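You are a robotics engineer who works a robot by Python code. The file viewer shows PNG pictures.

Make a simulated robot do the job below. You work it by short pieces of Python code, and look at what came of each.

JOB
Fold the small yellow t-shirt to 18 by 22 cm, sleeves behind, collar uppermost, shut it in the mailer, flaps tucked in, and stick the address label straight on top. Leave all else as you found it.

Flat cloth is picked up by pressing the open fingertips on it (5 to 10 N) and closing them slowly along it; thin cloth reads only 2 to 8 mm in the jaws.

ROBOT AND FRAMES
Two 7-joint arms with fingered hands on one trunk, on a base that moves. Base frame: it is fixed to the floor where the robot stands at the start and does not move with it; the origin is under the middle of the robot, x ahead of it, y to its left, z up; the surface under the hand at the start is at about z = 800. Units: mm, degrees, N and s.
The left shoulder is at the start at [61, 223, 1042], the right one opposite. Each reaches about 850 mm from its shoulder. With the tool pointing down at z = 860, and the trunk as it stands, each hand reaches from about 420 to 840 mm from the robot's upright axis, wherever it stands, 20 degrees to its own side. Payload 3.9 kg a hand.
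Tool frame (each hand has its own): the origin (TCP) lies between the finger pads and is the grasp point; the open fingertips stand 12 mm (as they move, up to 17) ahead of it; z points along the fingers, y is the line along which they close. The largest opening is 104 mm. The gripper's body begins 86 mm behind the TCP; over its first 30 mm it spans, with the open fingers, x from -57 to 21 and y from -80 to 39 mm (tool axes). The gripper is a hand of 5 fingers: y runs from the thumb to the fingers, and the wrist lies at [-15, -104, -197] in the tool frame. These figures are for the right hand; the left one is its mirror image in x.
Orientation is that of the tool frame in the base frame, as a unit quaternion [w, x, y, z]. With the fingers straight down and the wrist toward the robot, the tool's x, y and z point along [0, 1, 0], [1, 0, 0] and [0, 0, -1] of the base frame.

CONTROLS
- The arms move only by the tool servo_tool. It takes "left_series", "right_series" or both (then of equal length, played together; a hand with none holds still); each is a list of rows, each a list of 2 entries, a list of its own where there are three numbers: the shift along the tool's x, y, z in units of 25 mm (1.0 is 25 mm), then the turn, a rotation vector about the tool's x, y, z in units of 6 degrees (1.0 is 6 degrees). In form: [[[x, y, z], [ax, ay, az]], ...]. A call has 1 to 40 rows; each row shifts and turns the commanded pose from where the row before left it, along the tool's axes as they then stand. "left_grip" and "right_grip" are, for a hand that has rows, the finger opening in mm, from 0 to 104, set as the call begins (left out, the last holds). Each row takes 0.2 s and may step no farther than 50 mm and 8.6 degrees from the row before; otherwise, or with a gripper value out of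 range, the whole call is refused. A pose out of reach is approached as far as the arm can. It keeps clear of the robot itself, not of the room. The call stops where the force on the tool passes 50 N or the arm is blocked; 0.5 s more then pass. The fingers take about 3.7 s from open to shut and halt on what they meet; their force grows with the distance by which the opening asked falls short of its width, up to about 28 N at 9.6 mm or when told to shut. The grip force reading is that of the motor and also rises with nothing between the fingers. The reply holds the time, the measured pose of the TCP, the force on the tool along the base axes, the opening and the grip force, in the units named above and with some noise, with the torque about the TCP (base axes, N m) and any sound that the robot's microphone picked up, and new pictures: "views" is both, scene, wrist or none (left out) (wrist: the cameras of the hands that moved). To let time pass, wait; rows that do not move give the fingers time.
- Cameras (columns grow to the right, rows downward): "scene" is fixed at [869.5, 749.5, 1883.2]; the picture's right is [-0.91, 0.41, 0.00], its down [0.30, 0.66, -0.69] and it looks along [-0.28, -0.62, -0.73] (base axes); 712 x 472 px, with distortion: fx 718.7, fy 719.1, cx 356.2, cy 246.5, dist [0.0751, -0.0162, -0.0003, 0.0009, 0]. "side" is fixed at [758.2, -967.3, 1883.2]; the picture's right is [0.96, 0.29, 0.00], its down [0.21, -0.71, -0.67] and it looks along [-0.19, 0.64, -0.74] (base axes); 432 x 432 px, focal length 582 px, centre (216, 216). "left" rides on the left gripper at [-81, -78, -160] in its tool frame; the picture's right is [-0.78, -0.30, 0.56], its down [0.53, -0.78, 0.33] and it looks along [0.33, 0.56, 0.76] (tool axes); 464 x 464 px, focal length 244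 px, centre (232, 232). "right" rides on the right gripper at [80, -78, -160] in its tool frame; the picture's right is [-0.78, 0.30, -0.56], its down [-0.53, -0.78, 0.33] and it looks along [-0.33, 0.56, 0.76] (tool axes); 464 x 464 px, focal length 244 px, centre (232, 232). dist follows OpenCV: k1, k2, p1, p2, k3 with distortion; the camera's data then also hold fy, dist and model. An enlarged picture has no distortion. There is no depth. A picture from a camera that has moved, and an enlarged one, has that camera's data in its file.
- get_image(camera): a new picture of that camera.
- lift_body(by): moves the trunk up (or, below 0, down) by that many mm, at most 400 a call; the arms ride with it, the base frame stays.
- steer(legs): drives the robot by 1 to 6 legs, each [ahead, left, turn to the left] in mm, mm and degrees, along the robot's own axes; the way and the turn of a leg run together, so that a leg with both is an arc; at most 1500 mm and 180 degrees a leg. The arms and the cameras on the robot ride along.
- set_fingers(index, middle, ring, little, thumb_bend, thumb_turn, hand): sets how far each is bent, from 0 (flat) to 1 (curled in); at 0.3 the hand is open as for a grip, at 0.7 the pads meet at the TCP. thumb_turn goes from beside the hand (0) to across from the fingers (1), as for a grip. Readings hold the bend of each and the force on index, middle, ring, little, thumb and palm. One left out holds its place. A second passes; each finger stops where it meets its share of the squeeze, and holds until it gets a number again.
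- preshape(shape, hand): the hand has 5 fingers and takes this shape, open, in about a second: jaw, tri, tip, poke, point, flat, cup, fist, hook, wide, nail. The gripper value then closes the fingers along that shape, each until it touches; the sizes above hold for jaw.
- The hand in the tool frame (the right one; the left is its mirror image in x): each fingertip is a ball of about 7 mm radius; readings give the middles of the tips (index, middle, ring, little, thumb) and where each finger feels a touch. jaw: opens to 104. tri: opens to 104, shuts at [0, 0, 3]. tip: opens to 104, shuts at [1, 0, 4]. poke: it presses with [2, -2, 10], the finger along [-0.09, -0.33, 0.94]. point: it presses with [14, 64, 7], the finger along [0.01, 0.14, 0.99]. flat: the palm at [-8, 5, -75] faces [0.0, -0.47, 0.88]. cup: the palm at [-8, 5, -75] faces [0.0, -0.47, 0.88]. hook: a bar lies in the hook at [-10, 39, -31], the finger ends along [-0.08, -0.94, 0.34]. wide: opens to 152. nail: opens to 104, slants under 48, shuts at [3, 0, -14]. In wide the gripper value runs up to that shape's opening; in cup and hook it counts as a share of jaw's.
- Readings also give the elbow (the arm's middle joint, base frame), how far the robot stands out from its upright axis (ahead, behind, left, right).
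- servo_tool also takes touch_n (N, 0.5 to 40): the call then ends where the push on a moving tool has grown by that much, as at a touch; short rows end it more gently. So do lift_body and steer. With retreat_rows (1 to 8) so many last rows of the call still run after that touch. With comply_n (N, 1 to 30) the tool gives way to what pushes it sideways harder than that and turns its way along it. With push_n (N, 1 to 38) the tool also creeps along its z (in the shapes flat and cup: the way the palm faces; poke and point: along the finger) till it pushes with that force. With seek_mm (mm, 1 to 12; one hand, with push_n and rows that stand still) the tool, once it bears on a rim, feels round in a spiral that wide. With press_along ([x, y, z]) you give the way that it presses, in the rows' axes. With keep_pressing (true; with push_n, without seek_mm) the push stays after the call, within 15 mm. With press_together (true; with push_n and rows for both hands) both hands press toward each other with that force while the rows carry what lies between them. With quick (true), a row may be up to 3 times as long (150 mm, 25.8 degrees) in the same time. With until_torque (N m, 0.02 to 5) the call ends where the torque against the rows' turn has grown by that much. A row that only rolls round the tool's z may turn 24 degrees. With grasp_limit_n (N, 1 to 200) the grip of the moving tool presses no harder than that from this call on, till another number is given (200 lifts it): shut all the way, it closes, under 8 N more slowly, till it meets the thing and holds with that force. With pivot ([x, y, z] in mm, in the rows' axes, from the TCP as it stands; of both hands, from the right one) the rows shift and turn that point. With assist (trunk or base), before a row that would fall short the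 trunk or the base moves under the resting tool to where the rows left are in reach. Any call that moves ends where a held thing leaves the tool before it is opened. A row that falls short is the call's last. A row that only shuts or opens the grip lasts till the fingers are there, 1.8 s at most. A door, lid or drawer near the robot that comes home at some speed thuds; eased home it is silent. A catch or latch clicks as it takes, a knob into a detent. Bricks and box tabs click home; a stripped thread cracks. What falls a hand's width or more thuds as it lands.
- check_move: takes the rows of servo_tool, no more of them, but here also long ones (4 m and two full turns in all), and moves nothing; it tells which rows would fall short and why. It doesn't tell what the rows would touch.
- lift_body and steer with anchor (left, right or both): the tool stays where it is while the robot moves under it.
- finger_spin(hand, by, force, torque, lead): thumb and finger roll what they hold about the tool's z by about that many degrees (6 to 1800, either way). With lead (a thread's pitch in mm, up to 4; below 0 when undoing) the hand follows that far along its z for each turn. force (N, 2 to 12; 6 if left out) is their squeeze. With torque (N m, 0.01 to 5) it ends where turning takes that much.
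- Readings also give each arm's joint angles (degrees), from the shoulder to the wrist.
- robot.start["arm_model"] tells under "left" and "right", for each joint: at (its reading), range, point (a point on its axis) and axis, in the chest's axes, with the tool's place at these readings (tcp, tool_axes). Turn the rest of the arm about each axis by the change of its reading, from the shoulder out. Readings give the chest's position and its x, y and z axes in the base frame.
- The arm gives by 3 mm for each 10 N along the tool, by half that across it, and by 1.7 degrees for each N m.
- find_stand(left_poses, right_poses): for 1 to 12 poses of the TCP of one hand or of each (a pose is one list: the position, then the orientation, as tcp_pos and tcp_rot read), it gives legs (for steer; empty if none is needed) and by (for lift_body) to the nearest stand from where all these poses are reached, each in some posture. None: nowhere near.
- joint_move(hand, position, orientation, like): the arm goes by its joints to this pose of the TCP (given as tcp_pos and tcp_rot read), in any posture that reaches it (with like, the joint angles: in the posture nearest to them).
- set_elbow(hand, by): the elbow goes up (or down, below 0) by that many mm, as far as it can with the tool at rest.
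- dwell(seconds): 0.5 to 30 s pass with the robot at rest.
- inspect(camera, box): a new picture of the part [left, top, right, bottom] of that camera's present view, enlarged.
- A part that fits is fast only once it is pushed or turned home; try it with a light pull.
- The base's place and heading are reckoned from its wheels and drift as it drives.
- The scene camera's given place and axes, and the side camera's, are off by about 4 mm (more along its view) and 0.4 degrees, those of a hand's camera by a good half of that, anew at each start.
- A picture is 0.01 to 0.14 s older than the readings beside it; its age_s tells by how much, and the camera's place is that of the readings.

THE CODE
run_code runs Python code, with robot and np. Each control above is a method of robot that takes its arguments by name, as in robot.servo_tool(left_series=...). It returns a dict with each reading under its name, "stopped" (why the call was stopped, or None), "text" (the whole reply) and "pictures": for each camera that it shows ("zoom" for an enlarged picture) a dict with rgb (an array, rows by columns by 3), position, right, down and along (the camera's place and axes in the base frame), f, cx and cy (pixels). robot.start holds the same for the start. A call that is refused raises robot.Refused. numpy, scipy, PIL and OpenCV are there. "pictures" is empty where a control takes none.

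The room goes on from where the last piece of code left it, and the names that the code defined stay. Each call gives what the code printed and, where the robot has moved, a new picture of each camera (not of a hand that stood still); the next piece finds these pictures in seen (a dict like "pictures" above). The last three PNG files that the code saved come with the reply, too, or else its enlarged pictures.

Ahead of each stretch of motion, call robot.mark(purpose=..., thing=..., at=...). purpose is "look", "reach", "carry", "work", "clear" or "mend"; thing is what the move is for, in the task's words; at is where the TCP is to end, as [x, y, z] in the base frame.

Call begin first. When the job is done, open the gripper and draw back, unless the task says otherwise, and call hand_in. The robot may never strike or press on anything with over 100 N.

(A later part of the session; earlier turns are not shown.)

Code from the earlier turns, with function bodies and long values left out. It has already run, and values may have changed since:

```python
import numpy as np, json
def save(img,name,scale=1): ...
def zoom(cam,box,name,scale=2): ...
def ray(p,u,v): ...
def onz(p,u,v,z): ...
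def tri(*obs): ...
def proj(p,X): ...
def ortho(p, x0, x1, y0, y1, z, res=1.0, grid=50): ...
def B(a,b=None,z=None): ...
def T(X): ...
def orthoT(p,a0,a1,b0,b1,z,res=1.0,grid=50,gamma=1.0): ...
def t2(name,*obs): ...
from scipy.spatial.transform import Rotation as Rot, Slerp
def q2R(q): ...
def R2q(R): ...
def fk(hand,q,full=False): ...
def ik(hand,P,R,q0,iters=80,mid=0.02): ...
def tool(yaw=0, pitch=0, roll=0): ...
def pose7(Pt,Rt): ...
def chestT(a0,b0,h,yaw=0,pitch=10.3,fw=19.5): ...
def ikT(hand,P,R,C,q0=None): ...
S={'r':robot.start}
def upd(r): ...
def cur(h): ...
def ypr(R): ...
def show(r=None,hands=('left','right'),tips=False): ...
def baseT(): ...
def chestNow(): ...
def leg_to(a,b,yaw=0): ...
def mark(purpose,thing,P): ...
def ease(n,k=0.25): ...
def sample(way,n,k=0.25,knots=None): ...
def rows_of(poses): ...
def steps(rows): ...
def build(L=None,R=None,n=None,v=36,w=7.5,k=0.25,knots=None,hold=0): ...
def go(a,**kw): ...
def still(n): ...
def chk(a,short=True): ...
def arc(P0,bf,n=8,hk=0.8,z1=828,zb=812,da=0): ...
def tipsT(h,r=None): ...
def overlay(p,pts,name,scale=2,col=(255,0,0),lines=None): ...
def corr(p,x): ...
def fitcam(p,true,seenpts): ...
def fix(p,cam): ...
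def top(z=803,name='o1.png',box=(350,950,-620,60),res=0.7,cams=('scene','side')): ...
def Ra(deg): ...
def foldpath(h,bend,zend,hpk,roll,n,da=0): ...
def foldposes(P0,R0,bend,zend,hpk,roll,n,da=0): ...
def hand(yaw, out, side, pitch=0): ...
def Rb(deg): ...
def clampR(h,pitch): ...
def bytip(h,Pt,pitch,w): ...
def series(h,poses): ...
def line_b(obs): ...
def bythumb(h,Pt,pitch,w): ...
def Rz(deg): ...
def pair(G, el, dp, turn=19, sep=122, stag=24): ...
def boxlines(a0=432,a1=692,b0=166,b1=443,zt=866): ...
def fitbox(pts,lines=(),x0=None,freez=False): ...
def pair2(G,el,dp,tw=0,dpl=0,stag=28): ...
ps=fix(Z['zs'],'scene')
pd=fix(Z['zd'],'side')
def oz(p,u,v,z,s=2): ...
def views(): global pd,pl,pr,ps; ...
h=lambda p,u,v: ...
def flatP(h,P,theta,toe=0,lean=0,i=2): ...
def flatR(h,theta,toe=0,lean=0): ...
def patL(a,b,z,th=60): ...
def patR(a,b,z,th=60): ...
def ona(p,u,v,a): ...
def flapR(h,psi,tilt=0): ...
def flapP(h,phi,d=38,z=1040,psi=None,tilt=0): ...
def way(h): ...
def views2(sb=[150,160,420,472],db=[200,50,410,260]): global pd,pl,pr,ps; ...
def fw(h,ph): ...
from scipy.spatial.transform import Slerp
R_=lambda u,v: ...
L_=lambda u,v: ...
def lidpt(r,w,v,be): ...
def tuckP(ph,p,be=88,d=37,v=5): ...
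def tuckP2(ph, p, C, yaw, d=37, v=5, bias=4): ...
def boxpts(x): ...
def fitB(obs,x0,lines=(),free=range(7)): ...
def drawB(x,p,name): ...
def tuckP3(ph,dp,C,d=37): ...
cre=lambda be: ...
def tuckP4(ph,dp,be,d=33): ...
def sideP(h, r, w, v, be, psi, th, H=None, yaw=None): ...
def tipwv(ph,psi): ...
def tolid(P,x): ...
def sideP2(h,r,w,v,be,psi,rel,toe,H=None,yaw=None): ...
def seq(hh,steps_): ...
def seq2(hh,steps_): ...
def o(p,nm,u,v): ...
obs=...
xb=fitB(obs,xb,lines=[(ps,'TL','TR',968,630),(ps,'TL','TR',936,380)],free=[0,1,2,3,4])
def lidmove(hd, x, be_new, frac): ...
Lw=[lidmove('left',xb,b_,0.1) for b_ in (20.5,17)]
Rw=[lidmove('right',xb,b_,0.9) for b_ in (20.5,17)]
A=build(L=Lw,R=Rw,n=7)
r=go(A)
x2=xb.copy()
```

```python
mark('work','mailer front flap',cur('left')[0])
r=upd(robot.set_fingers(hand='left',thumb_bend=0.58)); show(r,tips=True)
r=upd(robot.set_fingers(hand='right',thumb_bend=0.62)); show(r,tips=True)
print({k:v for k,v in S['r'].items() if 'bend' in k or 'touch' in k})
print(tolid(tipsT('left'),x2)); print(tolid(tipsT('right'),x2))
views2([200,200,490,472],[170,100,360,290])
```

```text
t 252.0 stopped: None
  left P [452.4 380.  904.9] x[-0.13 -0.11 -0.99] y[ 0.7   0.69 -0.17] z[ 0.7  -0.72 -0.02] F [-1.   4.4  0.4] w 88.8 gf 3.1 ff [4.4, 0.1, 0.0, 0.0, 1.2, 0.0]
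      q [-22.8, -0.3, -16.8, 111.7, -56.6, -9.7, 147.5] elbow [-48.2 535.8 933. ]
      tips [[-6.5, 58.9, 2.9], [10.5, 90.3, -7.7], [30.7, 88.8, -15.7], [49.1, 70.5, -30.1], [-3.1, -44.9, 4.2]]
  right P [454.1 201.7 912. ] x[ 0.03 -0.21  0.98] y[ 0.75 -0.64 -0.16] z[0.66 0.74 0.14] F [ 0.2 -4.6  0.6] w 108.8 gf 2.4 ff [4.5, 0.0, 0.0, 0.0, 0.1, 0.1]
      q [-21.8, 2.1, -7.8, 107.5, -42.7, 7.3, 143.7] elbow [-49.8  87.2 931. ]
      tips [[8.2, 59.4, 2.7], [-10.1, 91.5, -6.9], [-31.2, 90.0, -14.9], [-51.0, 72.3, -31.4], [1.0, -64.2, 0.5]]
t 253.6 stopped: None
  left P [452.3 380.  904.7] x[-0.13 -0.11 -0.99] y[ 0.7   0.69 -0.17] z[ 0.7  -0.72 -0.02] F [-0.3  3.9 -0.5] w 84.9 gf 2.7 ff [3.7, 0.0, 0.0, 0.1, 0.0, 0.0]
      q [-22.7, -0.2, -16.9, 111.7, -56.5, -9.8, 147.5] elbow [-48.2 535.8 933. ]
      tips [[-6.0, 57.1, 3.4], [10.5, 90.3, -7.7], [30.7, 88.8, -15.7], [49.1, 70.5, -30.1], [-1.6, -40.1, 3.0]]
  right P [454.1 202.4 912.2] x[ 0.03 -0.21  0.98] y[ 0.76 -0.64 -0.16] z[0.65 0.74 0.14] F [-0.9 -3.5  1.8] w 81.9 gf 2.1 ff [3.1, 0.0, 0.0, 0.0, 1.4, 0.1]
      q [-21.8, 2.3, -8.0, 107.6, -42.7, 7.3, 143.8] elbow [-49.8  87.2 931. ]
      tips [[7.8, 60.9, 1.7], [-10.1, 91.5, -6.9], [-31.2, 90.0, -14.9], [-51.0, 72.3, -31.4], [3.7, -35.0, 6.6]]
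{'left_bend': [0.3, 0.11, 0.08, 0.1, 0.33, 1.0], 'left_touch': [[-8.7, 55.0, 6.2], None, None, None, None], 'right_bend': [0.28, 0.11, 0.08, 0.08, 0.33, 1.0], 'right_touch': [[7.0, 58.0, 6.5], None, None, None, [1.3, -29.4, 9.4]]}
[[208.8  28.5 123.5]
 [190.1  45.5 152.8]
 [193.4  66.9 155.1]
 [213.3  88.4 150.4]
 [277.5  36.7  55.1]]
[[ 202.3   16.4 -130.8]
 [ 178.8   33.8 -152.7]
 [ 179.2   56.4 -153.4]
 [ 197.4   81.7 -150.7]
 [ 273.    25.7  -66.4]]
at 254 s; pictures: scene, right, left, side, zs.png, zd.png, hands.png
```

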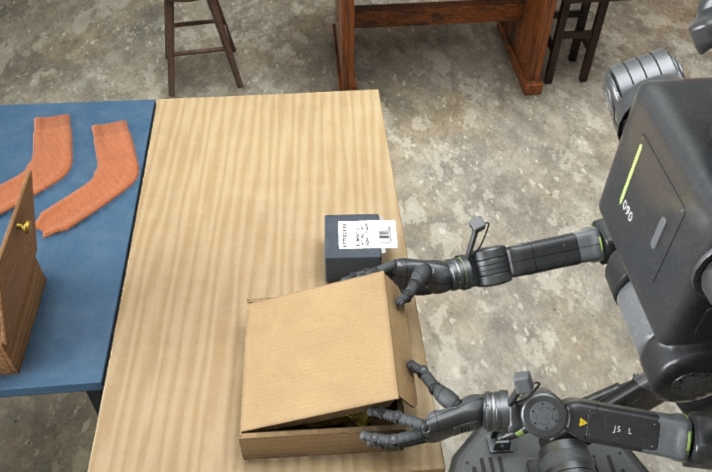

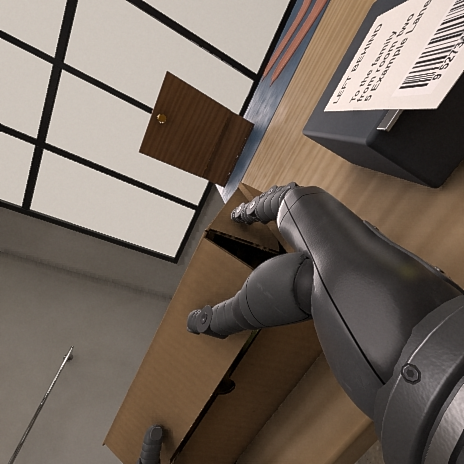

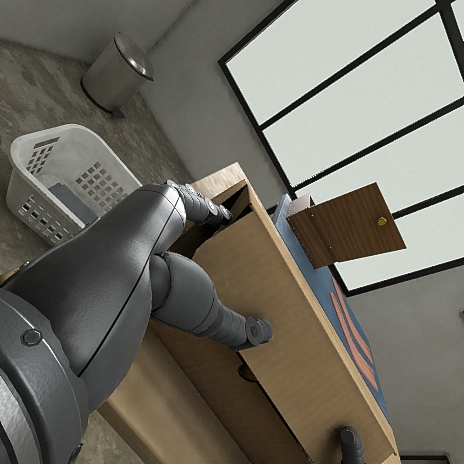

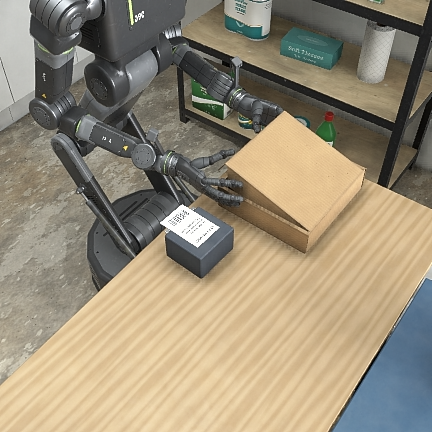

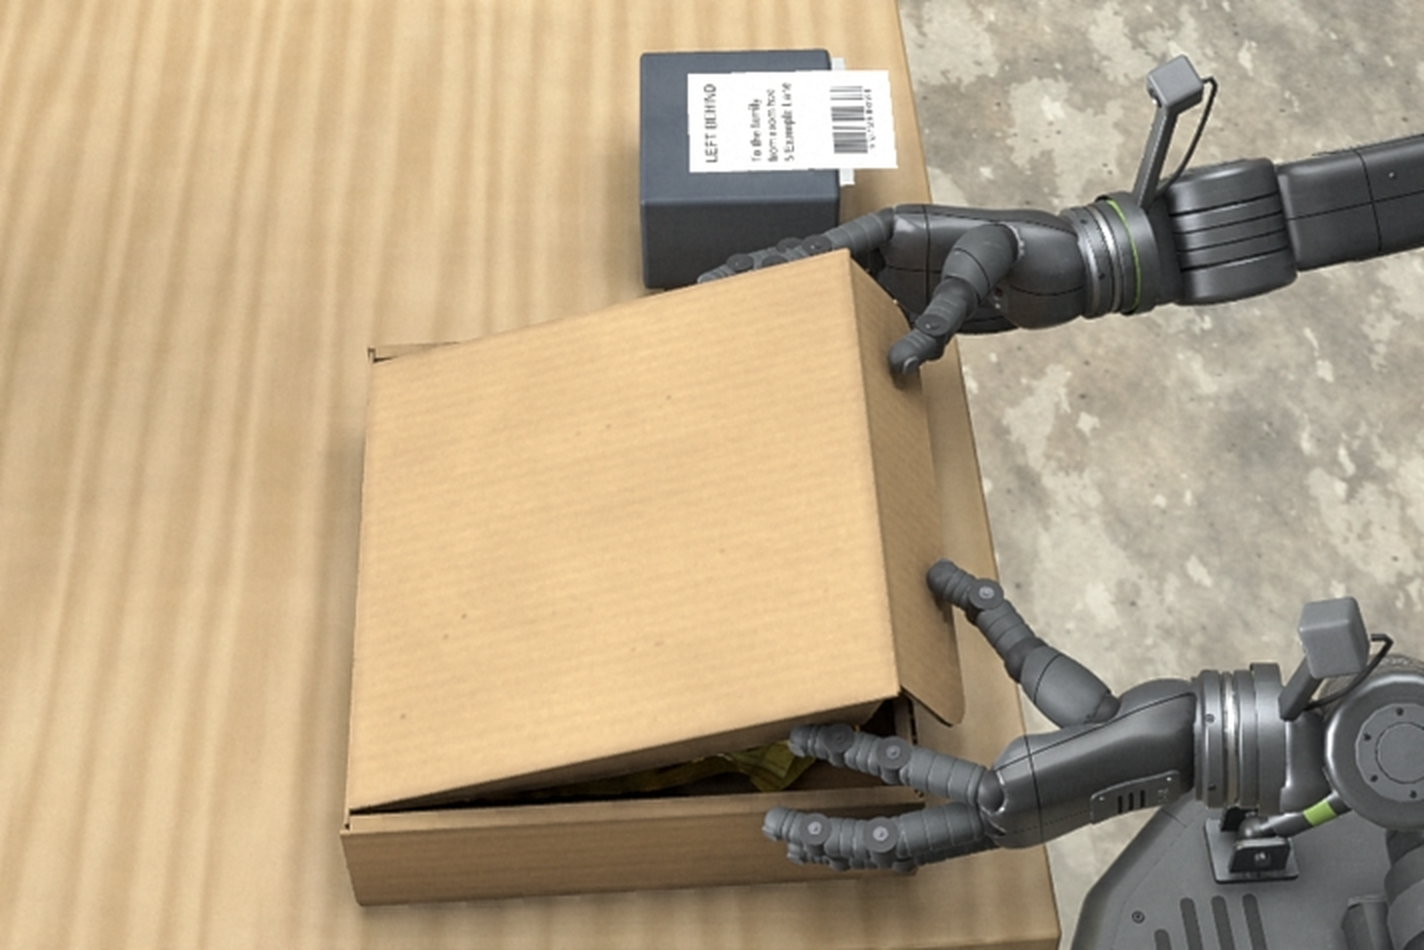

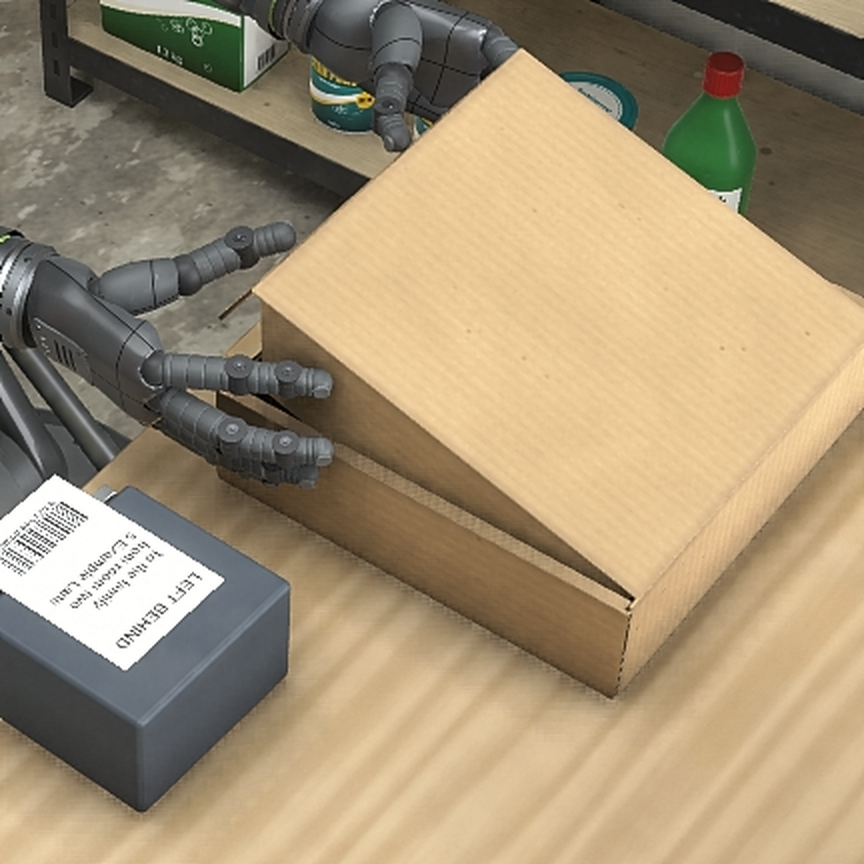

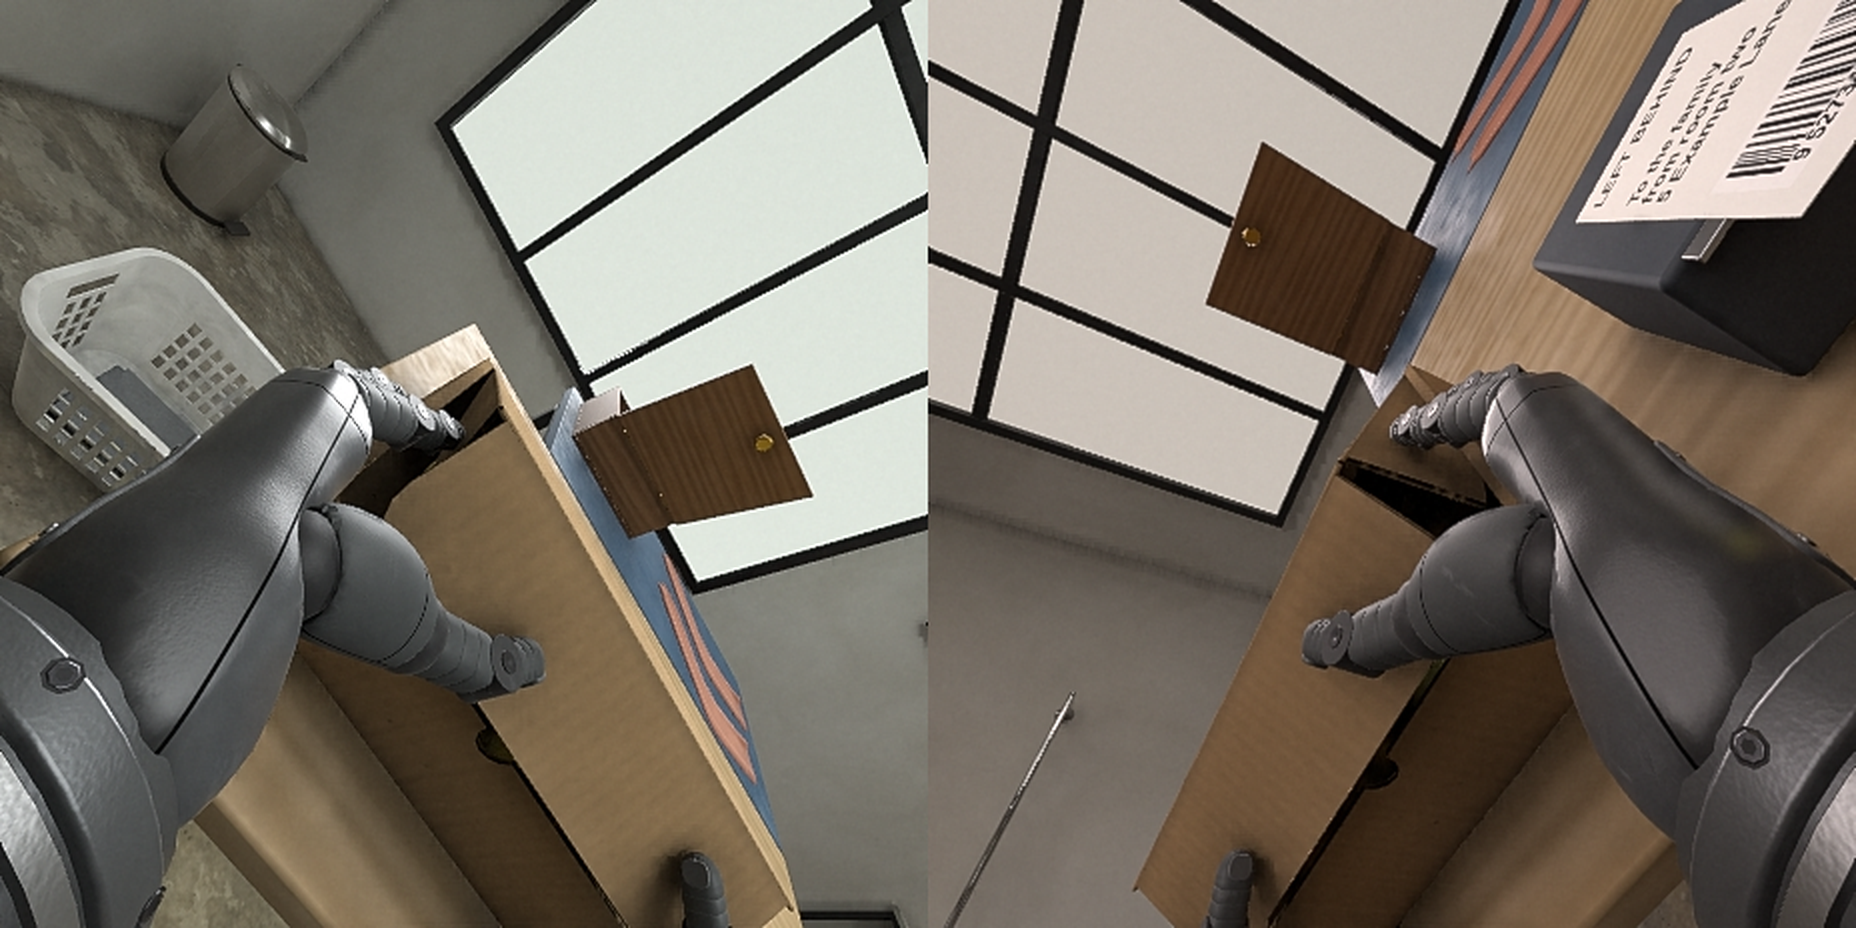

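```python
r=upd(robot.set_fingers(hand='left',index=0.36,thumb_bend=0.66)); show(r,tips=True)
print({k:v for k,v in S['r'].items() if 'bend' in k or 'touch' in k})
print(tolid(tipsT('left'),x2)[[0,4]]); print(tolid(tipsT('right'),x2)[[0,4]])
```

```text
t 254.9 stopped: None
  left P [452.1 378.8 904.8] x[-0.13 -0.11 -0.99] y[ 0.71  0.69 -0.17] z[ 0.7  -0.72 -0.02] F [-0.6  2.5 -0.7] w 93.2 gf 1.2 ff [2.1, 0.0, 0.0, 0.1, 0.1, 0.1]
      q [-22.7, -0.1, -17.1, 111.7, -56.4, -9.8, 147.5] elbow [-47.6 537.1 933. ]
      tips [[-7.4, 70.2, -2.0], [10.5, 90.3, -7.7], [30.7, 88.8, -15.7], [49.1, 70.5, -30.1], [5.8, -36.7, 4.7]]
  right P [453.7 202.8 911.9] x[ 0.03 -0.21  0.98] y[ 0.76 -0.63 -0.16] z[0.65 0.75 0.14] F [-0.4 -2.3  1.2] w 78.9 gf 1.4 ff [2.2, 0.0, 0.0, 0.1, 0.7, 0.1]
      q [-21.7, 2.6, -8.2, 107.6, -42.6, 7.2, 143.9] elbow [-50.1  85.  931. ]
      tips [[8.6, 62.0, 1.2], [-10.1, 91.5, -6.9], [-31.2, 90.0, -14.9], [-51.0, 72.3, -31.4], [2.3, -31.0, 6.4]]
{'left_bend': [0.22, 0.11, 0.08, 0.1, 0.33, 1.0], 'left_touch': [[-6.4, 65.2, 1.5], None, None, None, None], 'right_bend': [0.28, 0.11, 0.08, 0.08, 0.33, 1.0], 'right_touch': [[6.4, 58.7, 5.6], None, None, None, [-0.9, -26.1, 10.0]]}
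[[203.4  27.4 135.2]
 [273.   43.5  54.3]]
[[ 201.9   16.  -131.3]
 [ 270.    27.2  -68.4]]
at 255 s; pictures: scene, right, left, side
```

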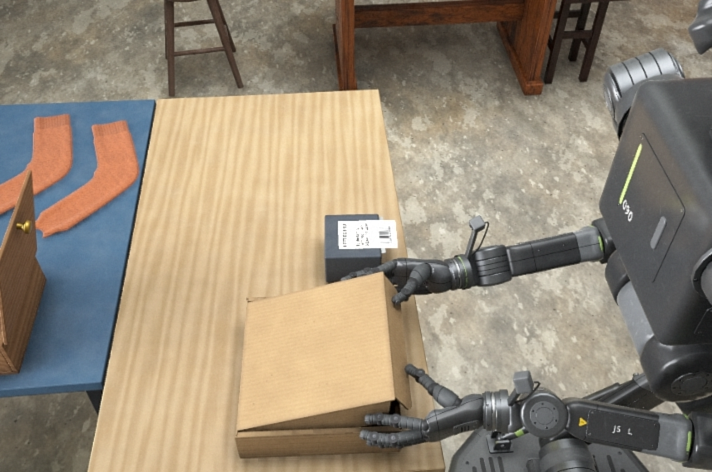

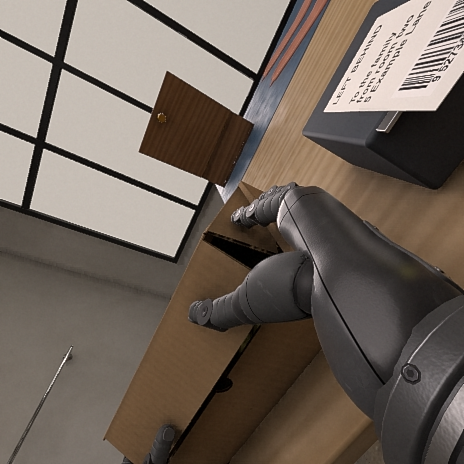

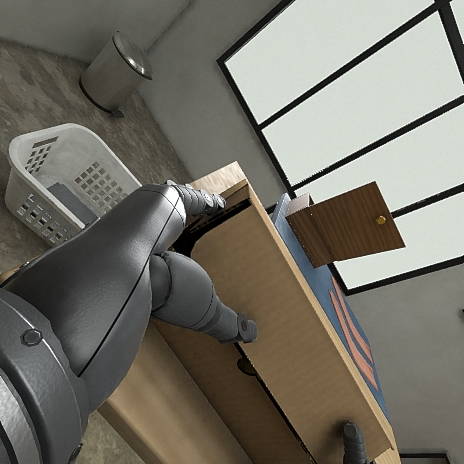

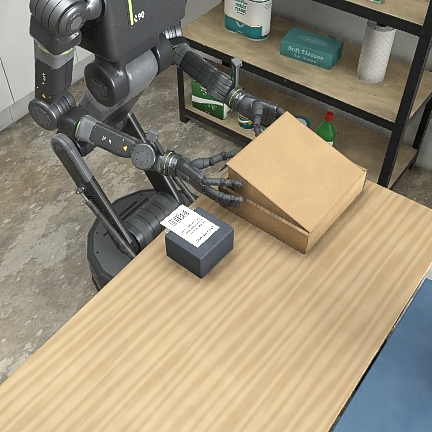

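```python
r=upd(robot.dwell(seconds=1.0)); show(r,tips=True)
print({k:v for k,v in S['r'].items() if 'bend' in k or 'touch' in k})
print(tolid(tipsT('left'),x2)[[0,4]]); print(tolid(tipsT('right'),x2)[[0,4]])
views2([200,200,490,472],[170,100,360,290])
```

```text
t 256.2 stopped: None
  left P [451.9 378.  905.2] x[-0.13 -0.1  -0.99] y[ 0.71  0.69 -0.16] z[ 0.69 -0.72 -0.02] F [-0.6  1.5  0.2] w 99.1 gf 0.8 ff [0.5, 0.1, 0.1, 0.7, 0.3, 0.0]
      q [-22.6, 0.1, -17.2, 111.7, -56.4, -9.8, 147.4] elbow [-47.9 538.1 933. ]
      tips [[-9.2, 72.2, -4.3], [10.5, 90.3, -7.7], [30.7, 88.8, -15.7], [50.2, 72.4, -31.6], [13.6, -38.2, 3.2]]
  right P [454.  202.3 911.7] x[ 0.03 -0.21  0.98] y[ 0.76 -0.63 -0.16] z[0.65 0.75 0.14] F [ 0.7 -2.7  1.7] w 71.8 gf 1.8 ff [2.5, 0.1, 0.0, 0.0, 1.4, 0.0]
      q [-21.7, 2.5, -8.1, 107.5, -42.7, 7.2, 143.8] elbow [-50.1  85.  931. ]
      tips [[6.1, 61.1, 1.0], [-10.1, 91.5, -6.9], [-31.2, 90.0, -14.9], [-51.0, 72.3, -31.4], [9.4, -24.9, 6.3]]
{'left_bend': [0.19, 0.11, 0.08, 0.05, 0.33, 1.0], 'left_touch': [[-8.8, 69.0, -0.8], None, None, [50.5, 52.3, -42.5], None], 'right_bend': [0.29, 0.11, 0.08, 0.08, 0.1, 0.98], 'right_touch': [[3.9, 58.6, 5.3], None, None, None, [6.6, -20.2, 8.9]]}
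[[204.2  25.3 137.5]
 [274.2  51.4  52.8]]
[[ 201.8   18.5 -131. ]
 [ 266.7   20.2  -74.3]]
at 256 s; pictures: scene, left, side, zs.png, zd.png, hands.png
```

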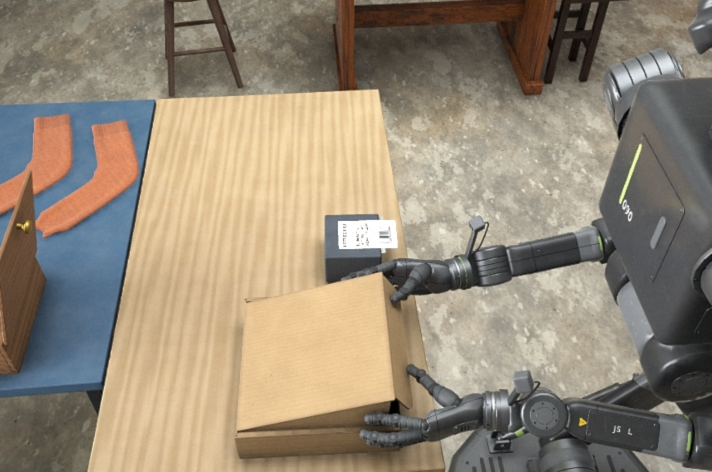

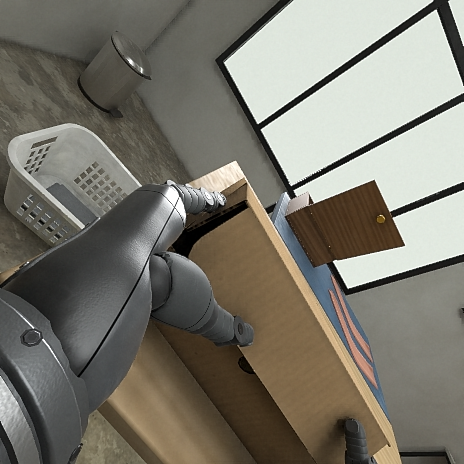

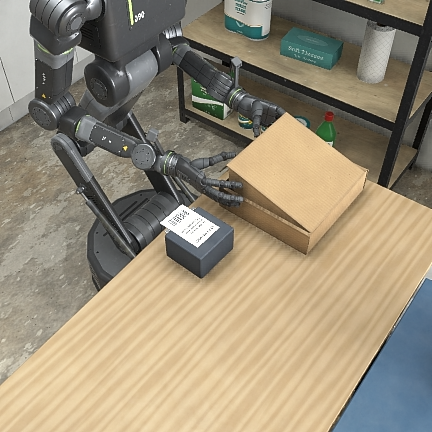

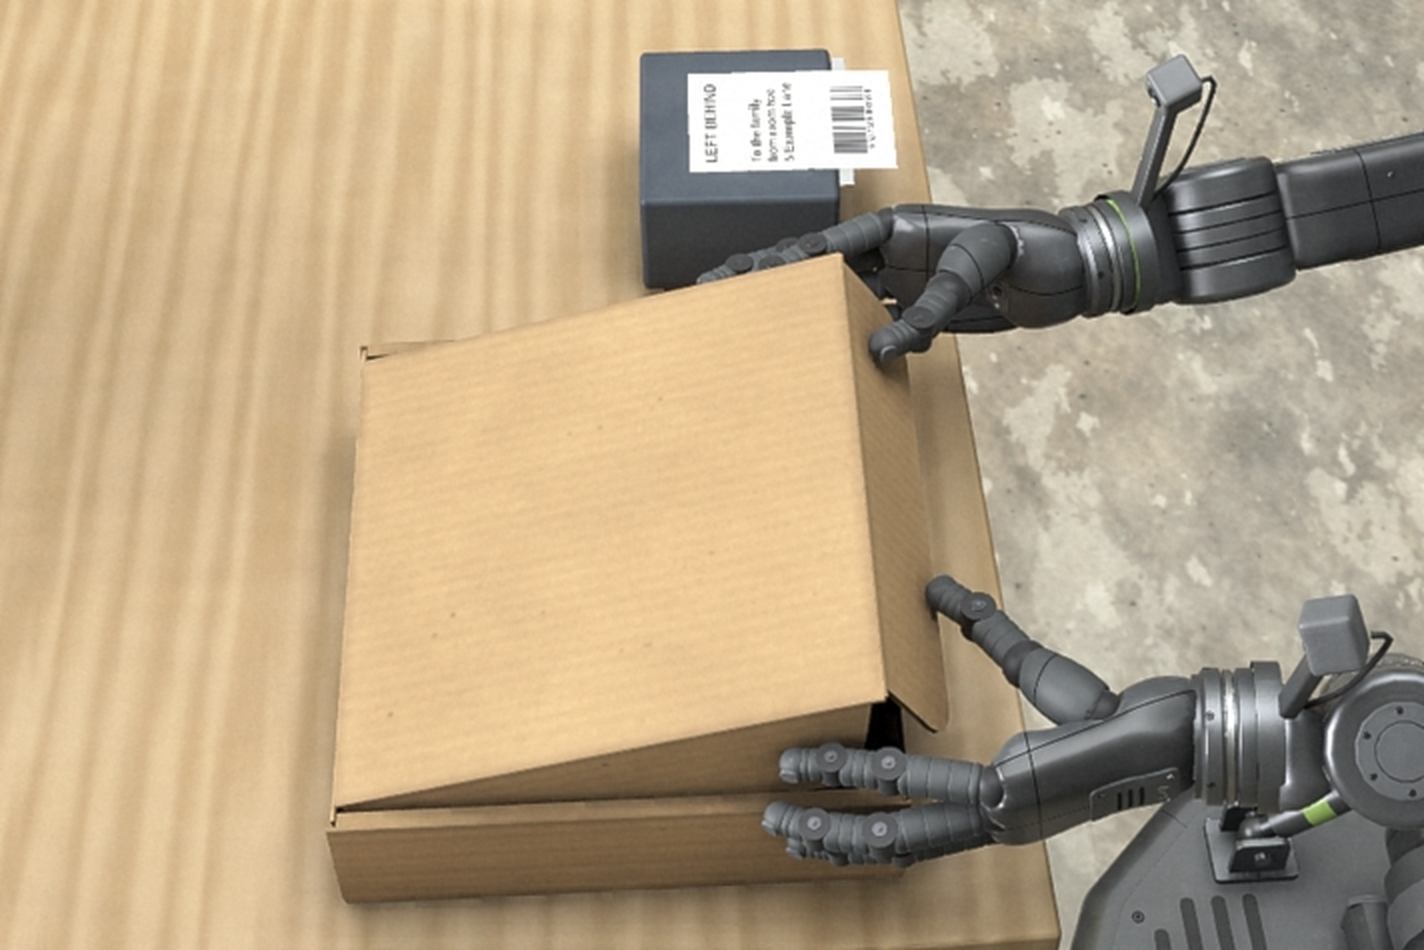

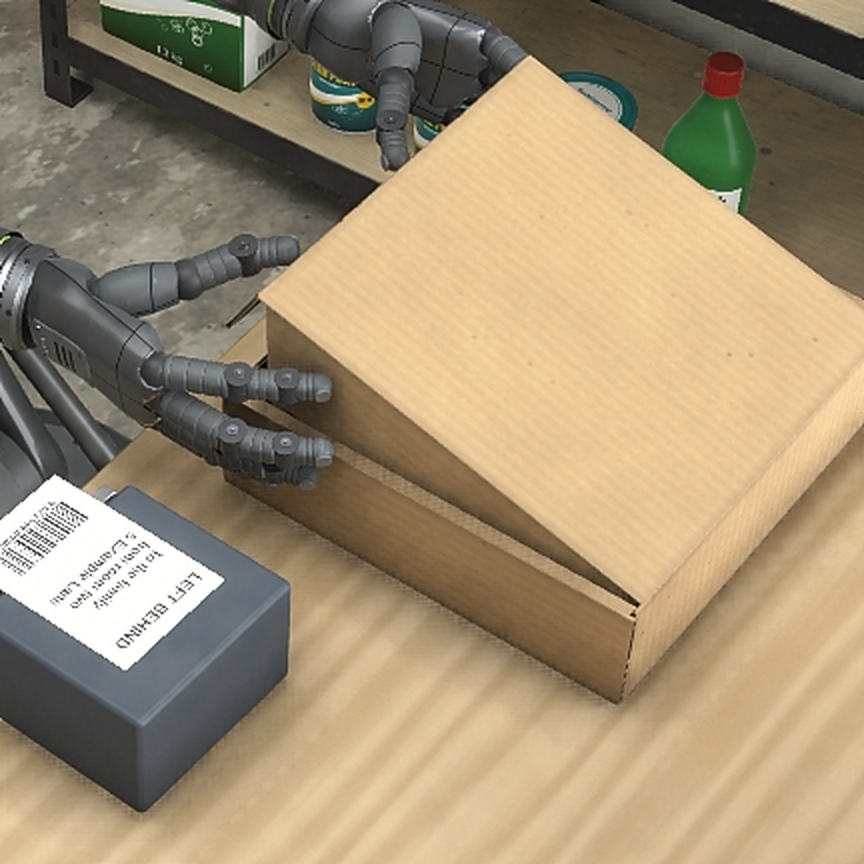

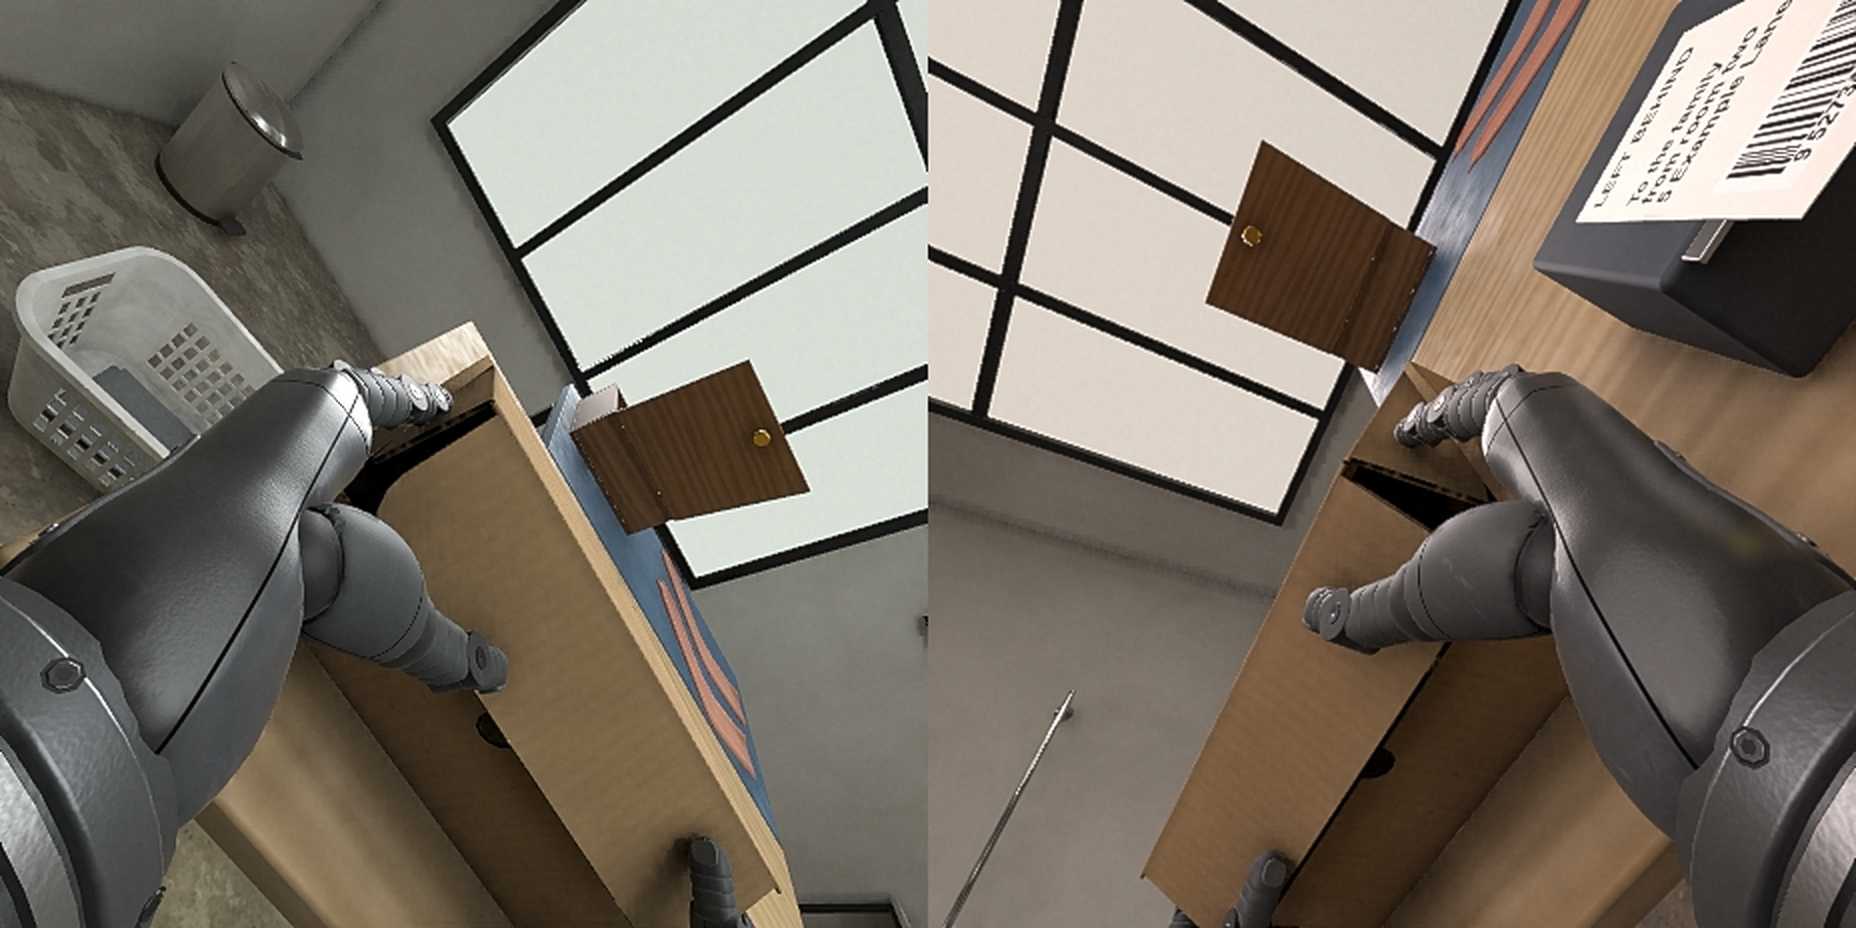

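```python
obs=[o(ps,'BLr',328,831),o(ps,'BLb',348,903),o(ps,'BRr',361,346),o(ps,'LCL',887,697),o(ps,'LCR',839,253),
     o(pd,'BRr',636,615),o(pd,'BRb',621,703),o(pd,'LCR',259,297),o(pd,'LCL',530,56)]
xb=fitB(obs,x2,lines=[(ps,'TL','TR',945,690),(ps,'TL','TR',908,400)],free=[0,1,2,3,4])
print(tolid(tipsT('left'),xb)); print(tolid(tipsT('right'),xb))
pS=robot.get_image(camera='side')['pictures']['side']; pS=fix(pS,'side')
for uv in [(184,123),(392,222),(432,150)]: print(uv,T(onz(pS,uv[0],uv[1],0)).round(0))
save(pS['rgb'],'side.png',2)
print(robot.start['arm_model']['left'] if False else '')
print([ (j['range']) for j in robot.start['arm_model']['right']['joints']] if 'joints' in robot.start['arm_model']['right'] else robot.start['arm_model']['right'])
```

```text
Ha,Hb,yaw,beta,tuck,flapL,flapR [706.7, 289.7, -1.3, 16.3, 75.7, 95.0, 95.0] res [-1, 2, -3, 2, -1, 4, 0, -1, 1, 2, -1, 6, -2, 1, -2, -3, -5, -1, 1, -1]
[[210.1  24.4 137.4]
 [196.6  43.7 150.5]
 [200.   65.1 152.9]
 [219.6  87.8 150.6]
 [280.   49.5  52.2]]
[[ 206.1   17.2 -131.1]
 [ 182.9   33.  -152.5]
 [ 183.5   55.6 -153.4]
 [ 202.    80.7 -151. ]
 [ 271.4   18.2  -74.7]]
(184, 123) [-482. 1119.    0.]
(392, 222) [ 658. 1132.   -0.]
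(432, 150) [ 611. 1676.    0.]

{'at': [48.23, 124.84, -2.78, 122.73, 119.68, -71.07, 26.5], 'range': [[-66.0, 170.0], [-23.0, 147.0], [-147.0, 147.0], [2.0, 144.0], [-164.0, 164.0], [-115.0, 115.0], [-172.0, 172.0]], 'point': [[39.0, -151.6, 0.8], [39.0, -221.1, 0.9], [-2.9, -301.6, 38.4], [-86.9, -490.2, 140.4], [-7.7, -463.5, 193.1], [159.8, -377.0, 275.1], [200.2, -377.2, 237.6]], 'axis': [[-0.0003, -1.0, 0.0019], [-0.6656, -0.0012, -0.7464], [-0.4267, -0.8199, 0.3818], [-0.5794, 0.5719, 0.5807], [0.8149, 0.421, 0.3985], [0.3013, -0.8949, 0.3293], [0.7328, -0.0037, -0.6805]], 'slides': [False, False, False, False, False, False, False], 'tcp': [297.4, -362.8, 99.2], 'tool_axes': [[0.0025, 1.0, -0.0026], [0.9844, -0.002, 0.1757], [0.1757, -0.003, -0.9844]]}
at 256 s; pictures: side.png
```

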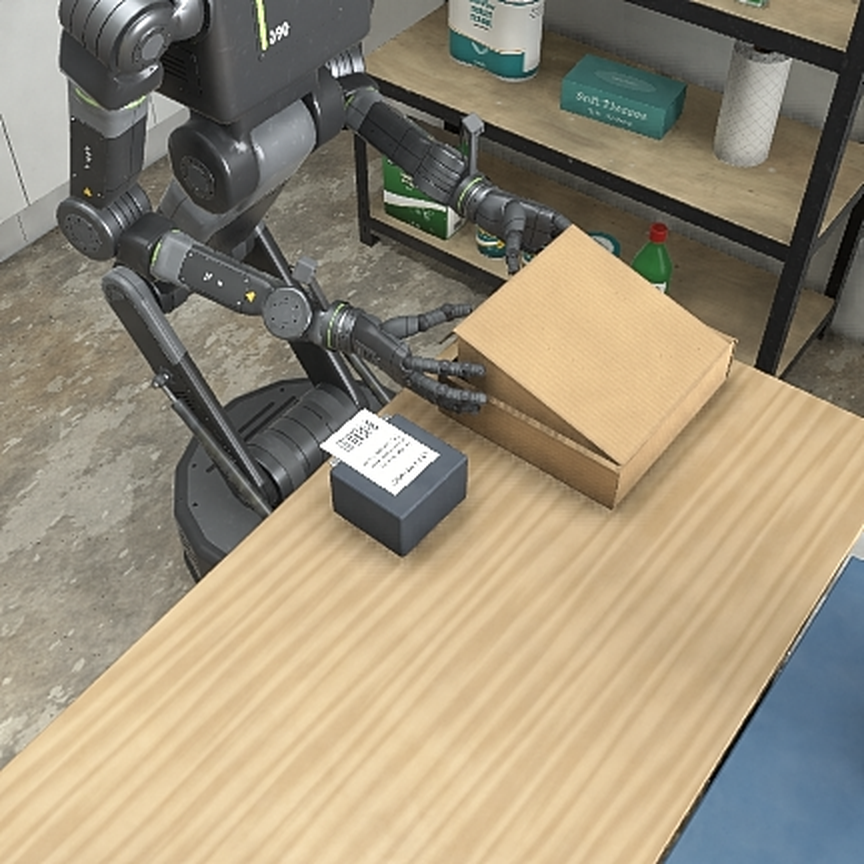

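```python
def lp(x,r,w,v):
    b=np.radians(x[3]); return np.array([x[0],x[1],867.])+Rz(x[2])@np.array([-r*np.cos(b)-w*np.sin(b),v,r*np.sin(b)-w*np.cos(b)])
def dbox(q,lo,hi):
    q=np.atleast_2d(q); d=np.maximum(np.array(lo)-q,q-np.array(hi)); return np.linalg.norm(np.maximum(d,0),axis=1)+np.minimum(d.max(1),0)
def clear(P,x,tuck=68):
    P=np.atleast_2d(P); q=tolid(P,x); t=np.radians(tuck)
    d1=dbox(q,[0,-1.5,-128],[257,58,128])
    tq=np.c_[(q[:,0]-257)*np.cos(t)+q[:,1]*np.sin(t),(q[:,0]-257)*np.sin(t)-q[:,1]*np.cos(t),q[:,2]]
    d2=dbox(tq,[0,-1.5,-126],[62,1.5,126])
    qb=(P-[x[0],x[1],867])@Rz(x[2]); d3=dbox(qb,[-259,-138.5,-67],[1,138.5,0])
    d4=dbox(P,[408,-56,800],[556,66,872]); d5=dbox(P,[385,-900,700],[1000,466,800])
    return np.c_[d1,d2,d3,d4,d5]
def handpts(hd,W=104,thumb=True):
    s=1 if hd=='right' else -1; y=W/2+7
    pts=[[6,y,5,7],[-11,y,5,7],[-28,y,1,7],[-43,y-2,-17,7],[8,y*0.5+32,-35,10],[-45,y*0.5+28,-50,10],[10,28,-80,12],[-46,25,-85,12],[-46,-40,-130,14],[10,-30,-130,14],[-15,-104,-197,45],[80,-78,-160,28]]
    if thumb: pts+=[[0,-y-1,4,7],[2,-y*0.5-28,-35,11],[4,-52,-80,16]]
    else: pts+=[[108,-29,-80,8]]
    pts=np.array(pts,float); pts[:,0]*=s; return pts
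def sweep(hd,poses,x,W,thumb=True,tuck=68):
    for i,(P,R) in enumerate(poses):
        hp=handpts(hd,W[i] if hasattr(W,'__len__') else W,thumb); c=clear(hp[:,:3]@R.T+P,x,tuck)-hp[:,3:4]
        print(i,P.round(0),'min lid,tuck,base,disp,table',c.min(0).round(0),c.argmin(0))
PL,RL=cur('left'); PR,RR=cur('right')
gT=lp(xb,280,28,0); th=PL+RL@[0,-60,2]
PLg=PL+(gT-th)*[1,0,1]+[0,27,0]+[1.7,0,0]; print(PLg,tolid(PLg+RL@[0,-60,2],xb),tolid(np.array([[-6,59,3],[11,59,4],[28,60,0],[43,57,-19]])@RL.T+PLg,xb))
Rp=tool(12,24,0); Wp=46
thp=np.array([0,-Wp/2-8,7.]); fip=np.array([-3,Wp/2+7,8.])
Ppre=lp(xb,284,31,-5)-Rp@thp; print('pre',Ppre,tolid(Ppre+Rp@fip,xb))
sl=Slerp([0,1],Rot.from_matrix([RR,Rp])); print('turn',np.degrees((Rot.from_matrix(RR).inv()*Rot.from_matrix(Rp)).magnitude()))
w1=[(PR+[-6,-17,8],RR),(PR+[-14,-20,48],sl(0.12).as_matrix())]
w2=[(np.array([432,200,1000.]),sl(0.45).as_matrix()),(Ppre+[-12,-25,50],sl(0.88).as_matrix()),(Ppre+[-3,0,12],Rp)]
p1=sample([(PR,RR)]+w1,6,0.0,knots=[0,0.5,1]); sweep('right',p1,xb,104)
p2=sample([w1[-1]]+w2,16,0.2); sweep('right',p2,xb,[max(46,104-28*0.2*i) for i in range(17)])
Aall={'right_series':rows_of(p1)+rows_of(p2),'left_series':rows_of(sample([(PL,RL),(PLg,RL)],6,0))+still(16)}; chk(Aall)
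```

```text
[472.9 405.  908.8] [[279.8  27.9  66.6]] [[195.4  17.5 150.1]
 [192.1  34.  147.6]
 [191.5  51.4 149.4]
 [204.4  69.7 159.1]]
pre [450.2 296.2 935.9] [[237.6  -7.5   5. ]]
turn 104.96237066128955
0 [454. 202. 912.] min lid,tuck,base,disp,table [-12.  18. -13.  54.  39.] [ 2 12  3  6  7]
1 [452. 195. 913.] min lid,tuck,base,disp,table [-4. 20. -6. 47. 40.] [ 2 12  3  7  7]
2 [450. 189. 916.] min lid,tuck,base,disp,table [ 2. 23.  0. 41. 43.] [ 2 12  3  7  7]
3 [448. 185. 920.] min lid,tuck,base,disp,table [ 5. 28.  4. 37. 47.] [ 2 12  3  7  7]
4 [446. 184. 928.] min lid,tuck,base,disp,table [ 7. 33. 12. 31. 60.] [ 1 12  3  7  7]
5 [443. 183. 942.] min lid,tuck,base,disp,table [ 9. 33. 27. 31. 80.] [1 0 3 7 7]
6 [440. 182. 960.] min lid,tuck,base,disp,table [ 13.  30.  47.  43. 104.] [2 2 3 7 7]
0 [440. 182. 960.] min lid,tuck,base,disp,table [ 13.  30.  47.  43. 104.] [2 2 3 7 7]
1 [439. 182. 963.] min lid,tuck,base,disp,table [ 12.  26.  51.  47. 110.] [2 2 3 7 7]
2 [438. 183. 970.] min lid,tuck,base,disp,table [ 13.  23.  61.  57. 122.] [2 2 3 7 7]
3 [436. 185. 979.] min lid,tuck,base,disp,table [ 19.  25.  74.  73. 138.] [2 2 3 7 3]
4 [434. 189. 989.] min lid,tuck,base,disp,table [ 28.  30.  88.  93. 153.] [2 2 3 7 3]
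5 [433. 193. 996.] min lid,tuck,base,disp,table [ 35.  36. 100. 111. 166.] [3 3 3 7 3]
6 [ 432.  198. 1000.] min lid,tuck,base,disp,table [ 40.  41. 108. 126. 175.] [3 3 3 5 3]
7 [ 432.  204. 1000.] min lid,tuck,base,disp,table [ 42.  44. 114. 137. 178.] [ 3  3  3  3 12]
8 [432. 212. 999.] min lid,tuck,base,disp,table [ 45.  46. 118. 146. 176.] [ 3  3 12  3 12]
9 [433. 223. 998.] min lid,tuck,base,disp,table [ 46.  47. 115. 156. 174.] [ 2  2 12  3 12]
10 [434. 235. 996.] min lid,tuck,base,disp,table [ 46.  47. 112. 167. 173.] [ 2  2 12  3 12]
11 [435. 248. 993.] min lid,tuck,base,disp,table [ 47.  47. 109. 178. 169.] [ 2  2 12  3 12]
12 [437. 261. 989.] min lid,tuck,base,disp,table [ 46.  47. 105. 191. 166.] [ 2  2 12  3 12]
13 [439. 273. 985.] min lid,tuck,base,disp,table [ 45.  45. 100. 203. 161.] [ 1  1 12  3 12]
14 [442. 284. 970.] min lid,tuck,base,disp,table [ 32.  33.  85. 207. 146.] [ 1  1 12  3 12]
15 [446. 292. 955.] min lid,tuck,base,disp,table [ 18.  20.  70. 209. 132.] [ 0  0 12  3 12]
16 [447. 296. 948.] min lid,tuck,base,disp,table [ 11.  15.  63. 211. 125.] [ 0  0 12  3 12]
{'right_series': (22, array([19.,  7.])), 'left_series': (22, array([5.7, 0. ]))} every row is in reach
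at 256 s; pictures: scene, side
```

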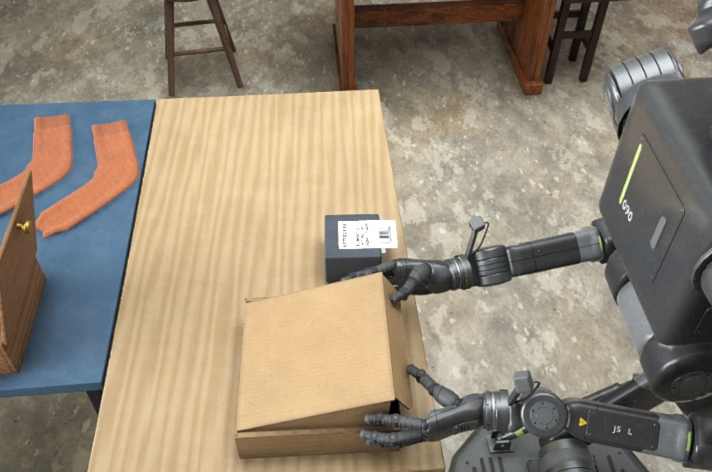

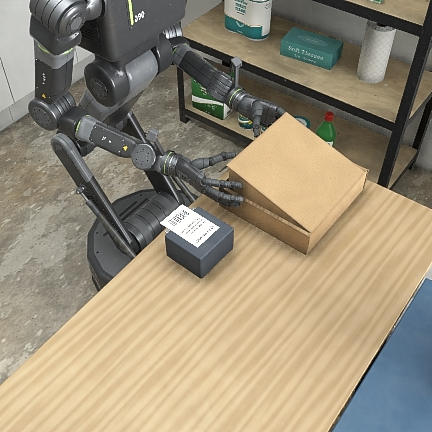

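```python
PLg=PLg+[0,2,0]
w1=[(PR+[-6,-20,8],RR),(PR+[-14,-22,48],sl(0.12).as_matrix())]
p1=sample([(PR,RR)]+w1,6,0.0,knots=[0,0.5,1])
pL=sample([(PL,RL),(PL+[8,25,2],RL),(PLg,RL)],6,0,knots=[0,0.5,1])
A={'right_series':rows_of(p1),'left_series':rows_of(pL)}
mark('reach','mailer lid',Ppre)
r=go(A,left_grip=104,right_grip=104); show(r,tips=True)
print(tolid(tipsT('left'),xb)); print(tolid(tipsT('right'),xb))
views2([200,200,490,472],[170,100,360,290])
```

```text
t 258.8 stopped: None
  left P [475.6 407.  907.6] x[-0.13 -0.1  -0.99] y[ 0.71  0.68 -0.17] z[ 0.69 -0.72 -0.02] F [-0.6  0.3  0. ] w 97.3 gf 0.2 ff [0.0, 0.0, 0.0, 0.0, 0.1, 0.0]
      q [-18.0, 7.1, -17.2, 110.9, -50.6, -12.7, 149.3] elbow [-21.8 577.4 927. ]
  right P [442.6 181.  958.1] x[0.04 0.   1.  ] y[ 0.79 -0.61 -0.03] z[ 0.61  0.79 -0.02] F [ 0.2 -0.5  0. ] w 98.4 gf 0.1 ff [0.1, 0.0, 0.1, 0.1, 0.1, 0.0]
      q [-21.0, 23.1, -15.5, 121.2, -40.7, -9.9, 146.0] elbow [-39.1 -27.  952. ]
   | left joints allow a turn about the tool's z of: [10.0, -200.0]
   | right joints allow a turn about the tool's z of: [200.0, -360.0]
t 258.8 stopped: None
  left P [475.6 407.  907.6] x[-0.13 -0.1  -0.99] y[ 0.71  0.68 -0.17] z[ 0.69 -0.72 -0.02] F [-0.6  0.3  0. ] w 97.3 gf 0.2 ff [0.0, 0.0, 0.0, 0.0, 0.1, 0.0]
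      q [-18.0, 7.1, -17.2, 110.9, -50.6, -12.7, 149.3] elbow [-21.8 577.4 927. ]
      tips [[-6.0, 59.1, 2.6], [11.4, 59.6, 4.7], [28.6, 60.6, -0.1], [43.4, 57.4, -19.6], [0.1, -59.0, 2.3]]
  right P [442.6 181.  958.1] x[0.04 0.   1.  ] y[ 0.79 -0.61 -0.03] z[ 0.61  0.79 -0.02] F [ 0.2 -0.5  0. ] w 98.4 gf 0.1 ff [0.1, 0.0, 0.1, 0.1, 0.1, 0.0]
      q [-21.0, 23.1, -15.5, 121.2, -40.7, -9.9, 146.0] elbow [-39.1 -27.  952. ]
      tips [[5.0, 59.2, 3.3], [-10.7, 60.3, 2.5], [-26.5, 60.2, 0.1], [-42.0, 56.5, -19.3], [-0.3, -58.8, 1.9]]
   | left joints allow a turn about the tool's z of: [10.0, -200.0]
   | right joints allow a turn about the tool's z of: [200.0, -360.0]
[[192.6  18.1 152.4]
 [188.2  34.8 149.4]
 [188.1  52.6 151.6]
 [201.5  70.8 161.6]
 [276.1  28.3  69.2]]
[[ 229.8  -31.  -146.9]
 [ 225.5  -15.9 -148.3]
 [ 223.2   -0.2 -150.1]
 [ 233.4   18.3 -163.6]
 [ 321.4   -2.5  -78.1]]
at 262 s; pictures: scene, right, left, side, zs.png, zd.png, hands.png
```

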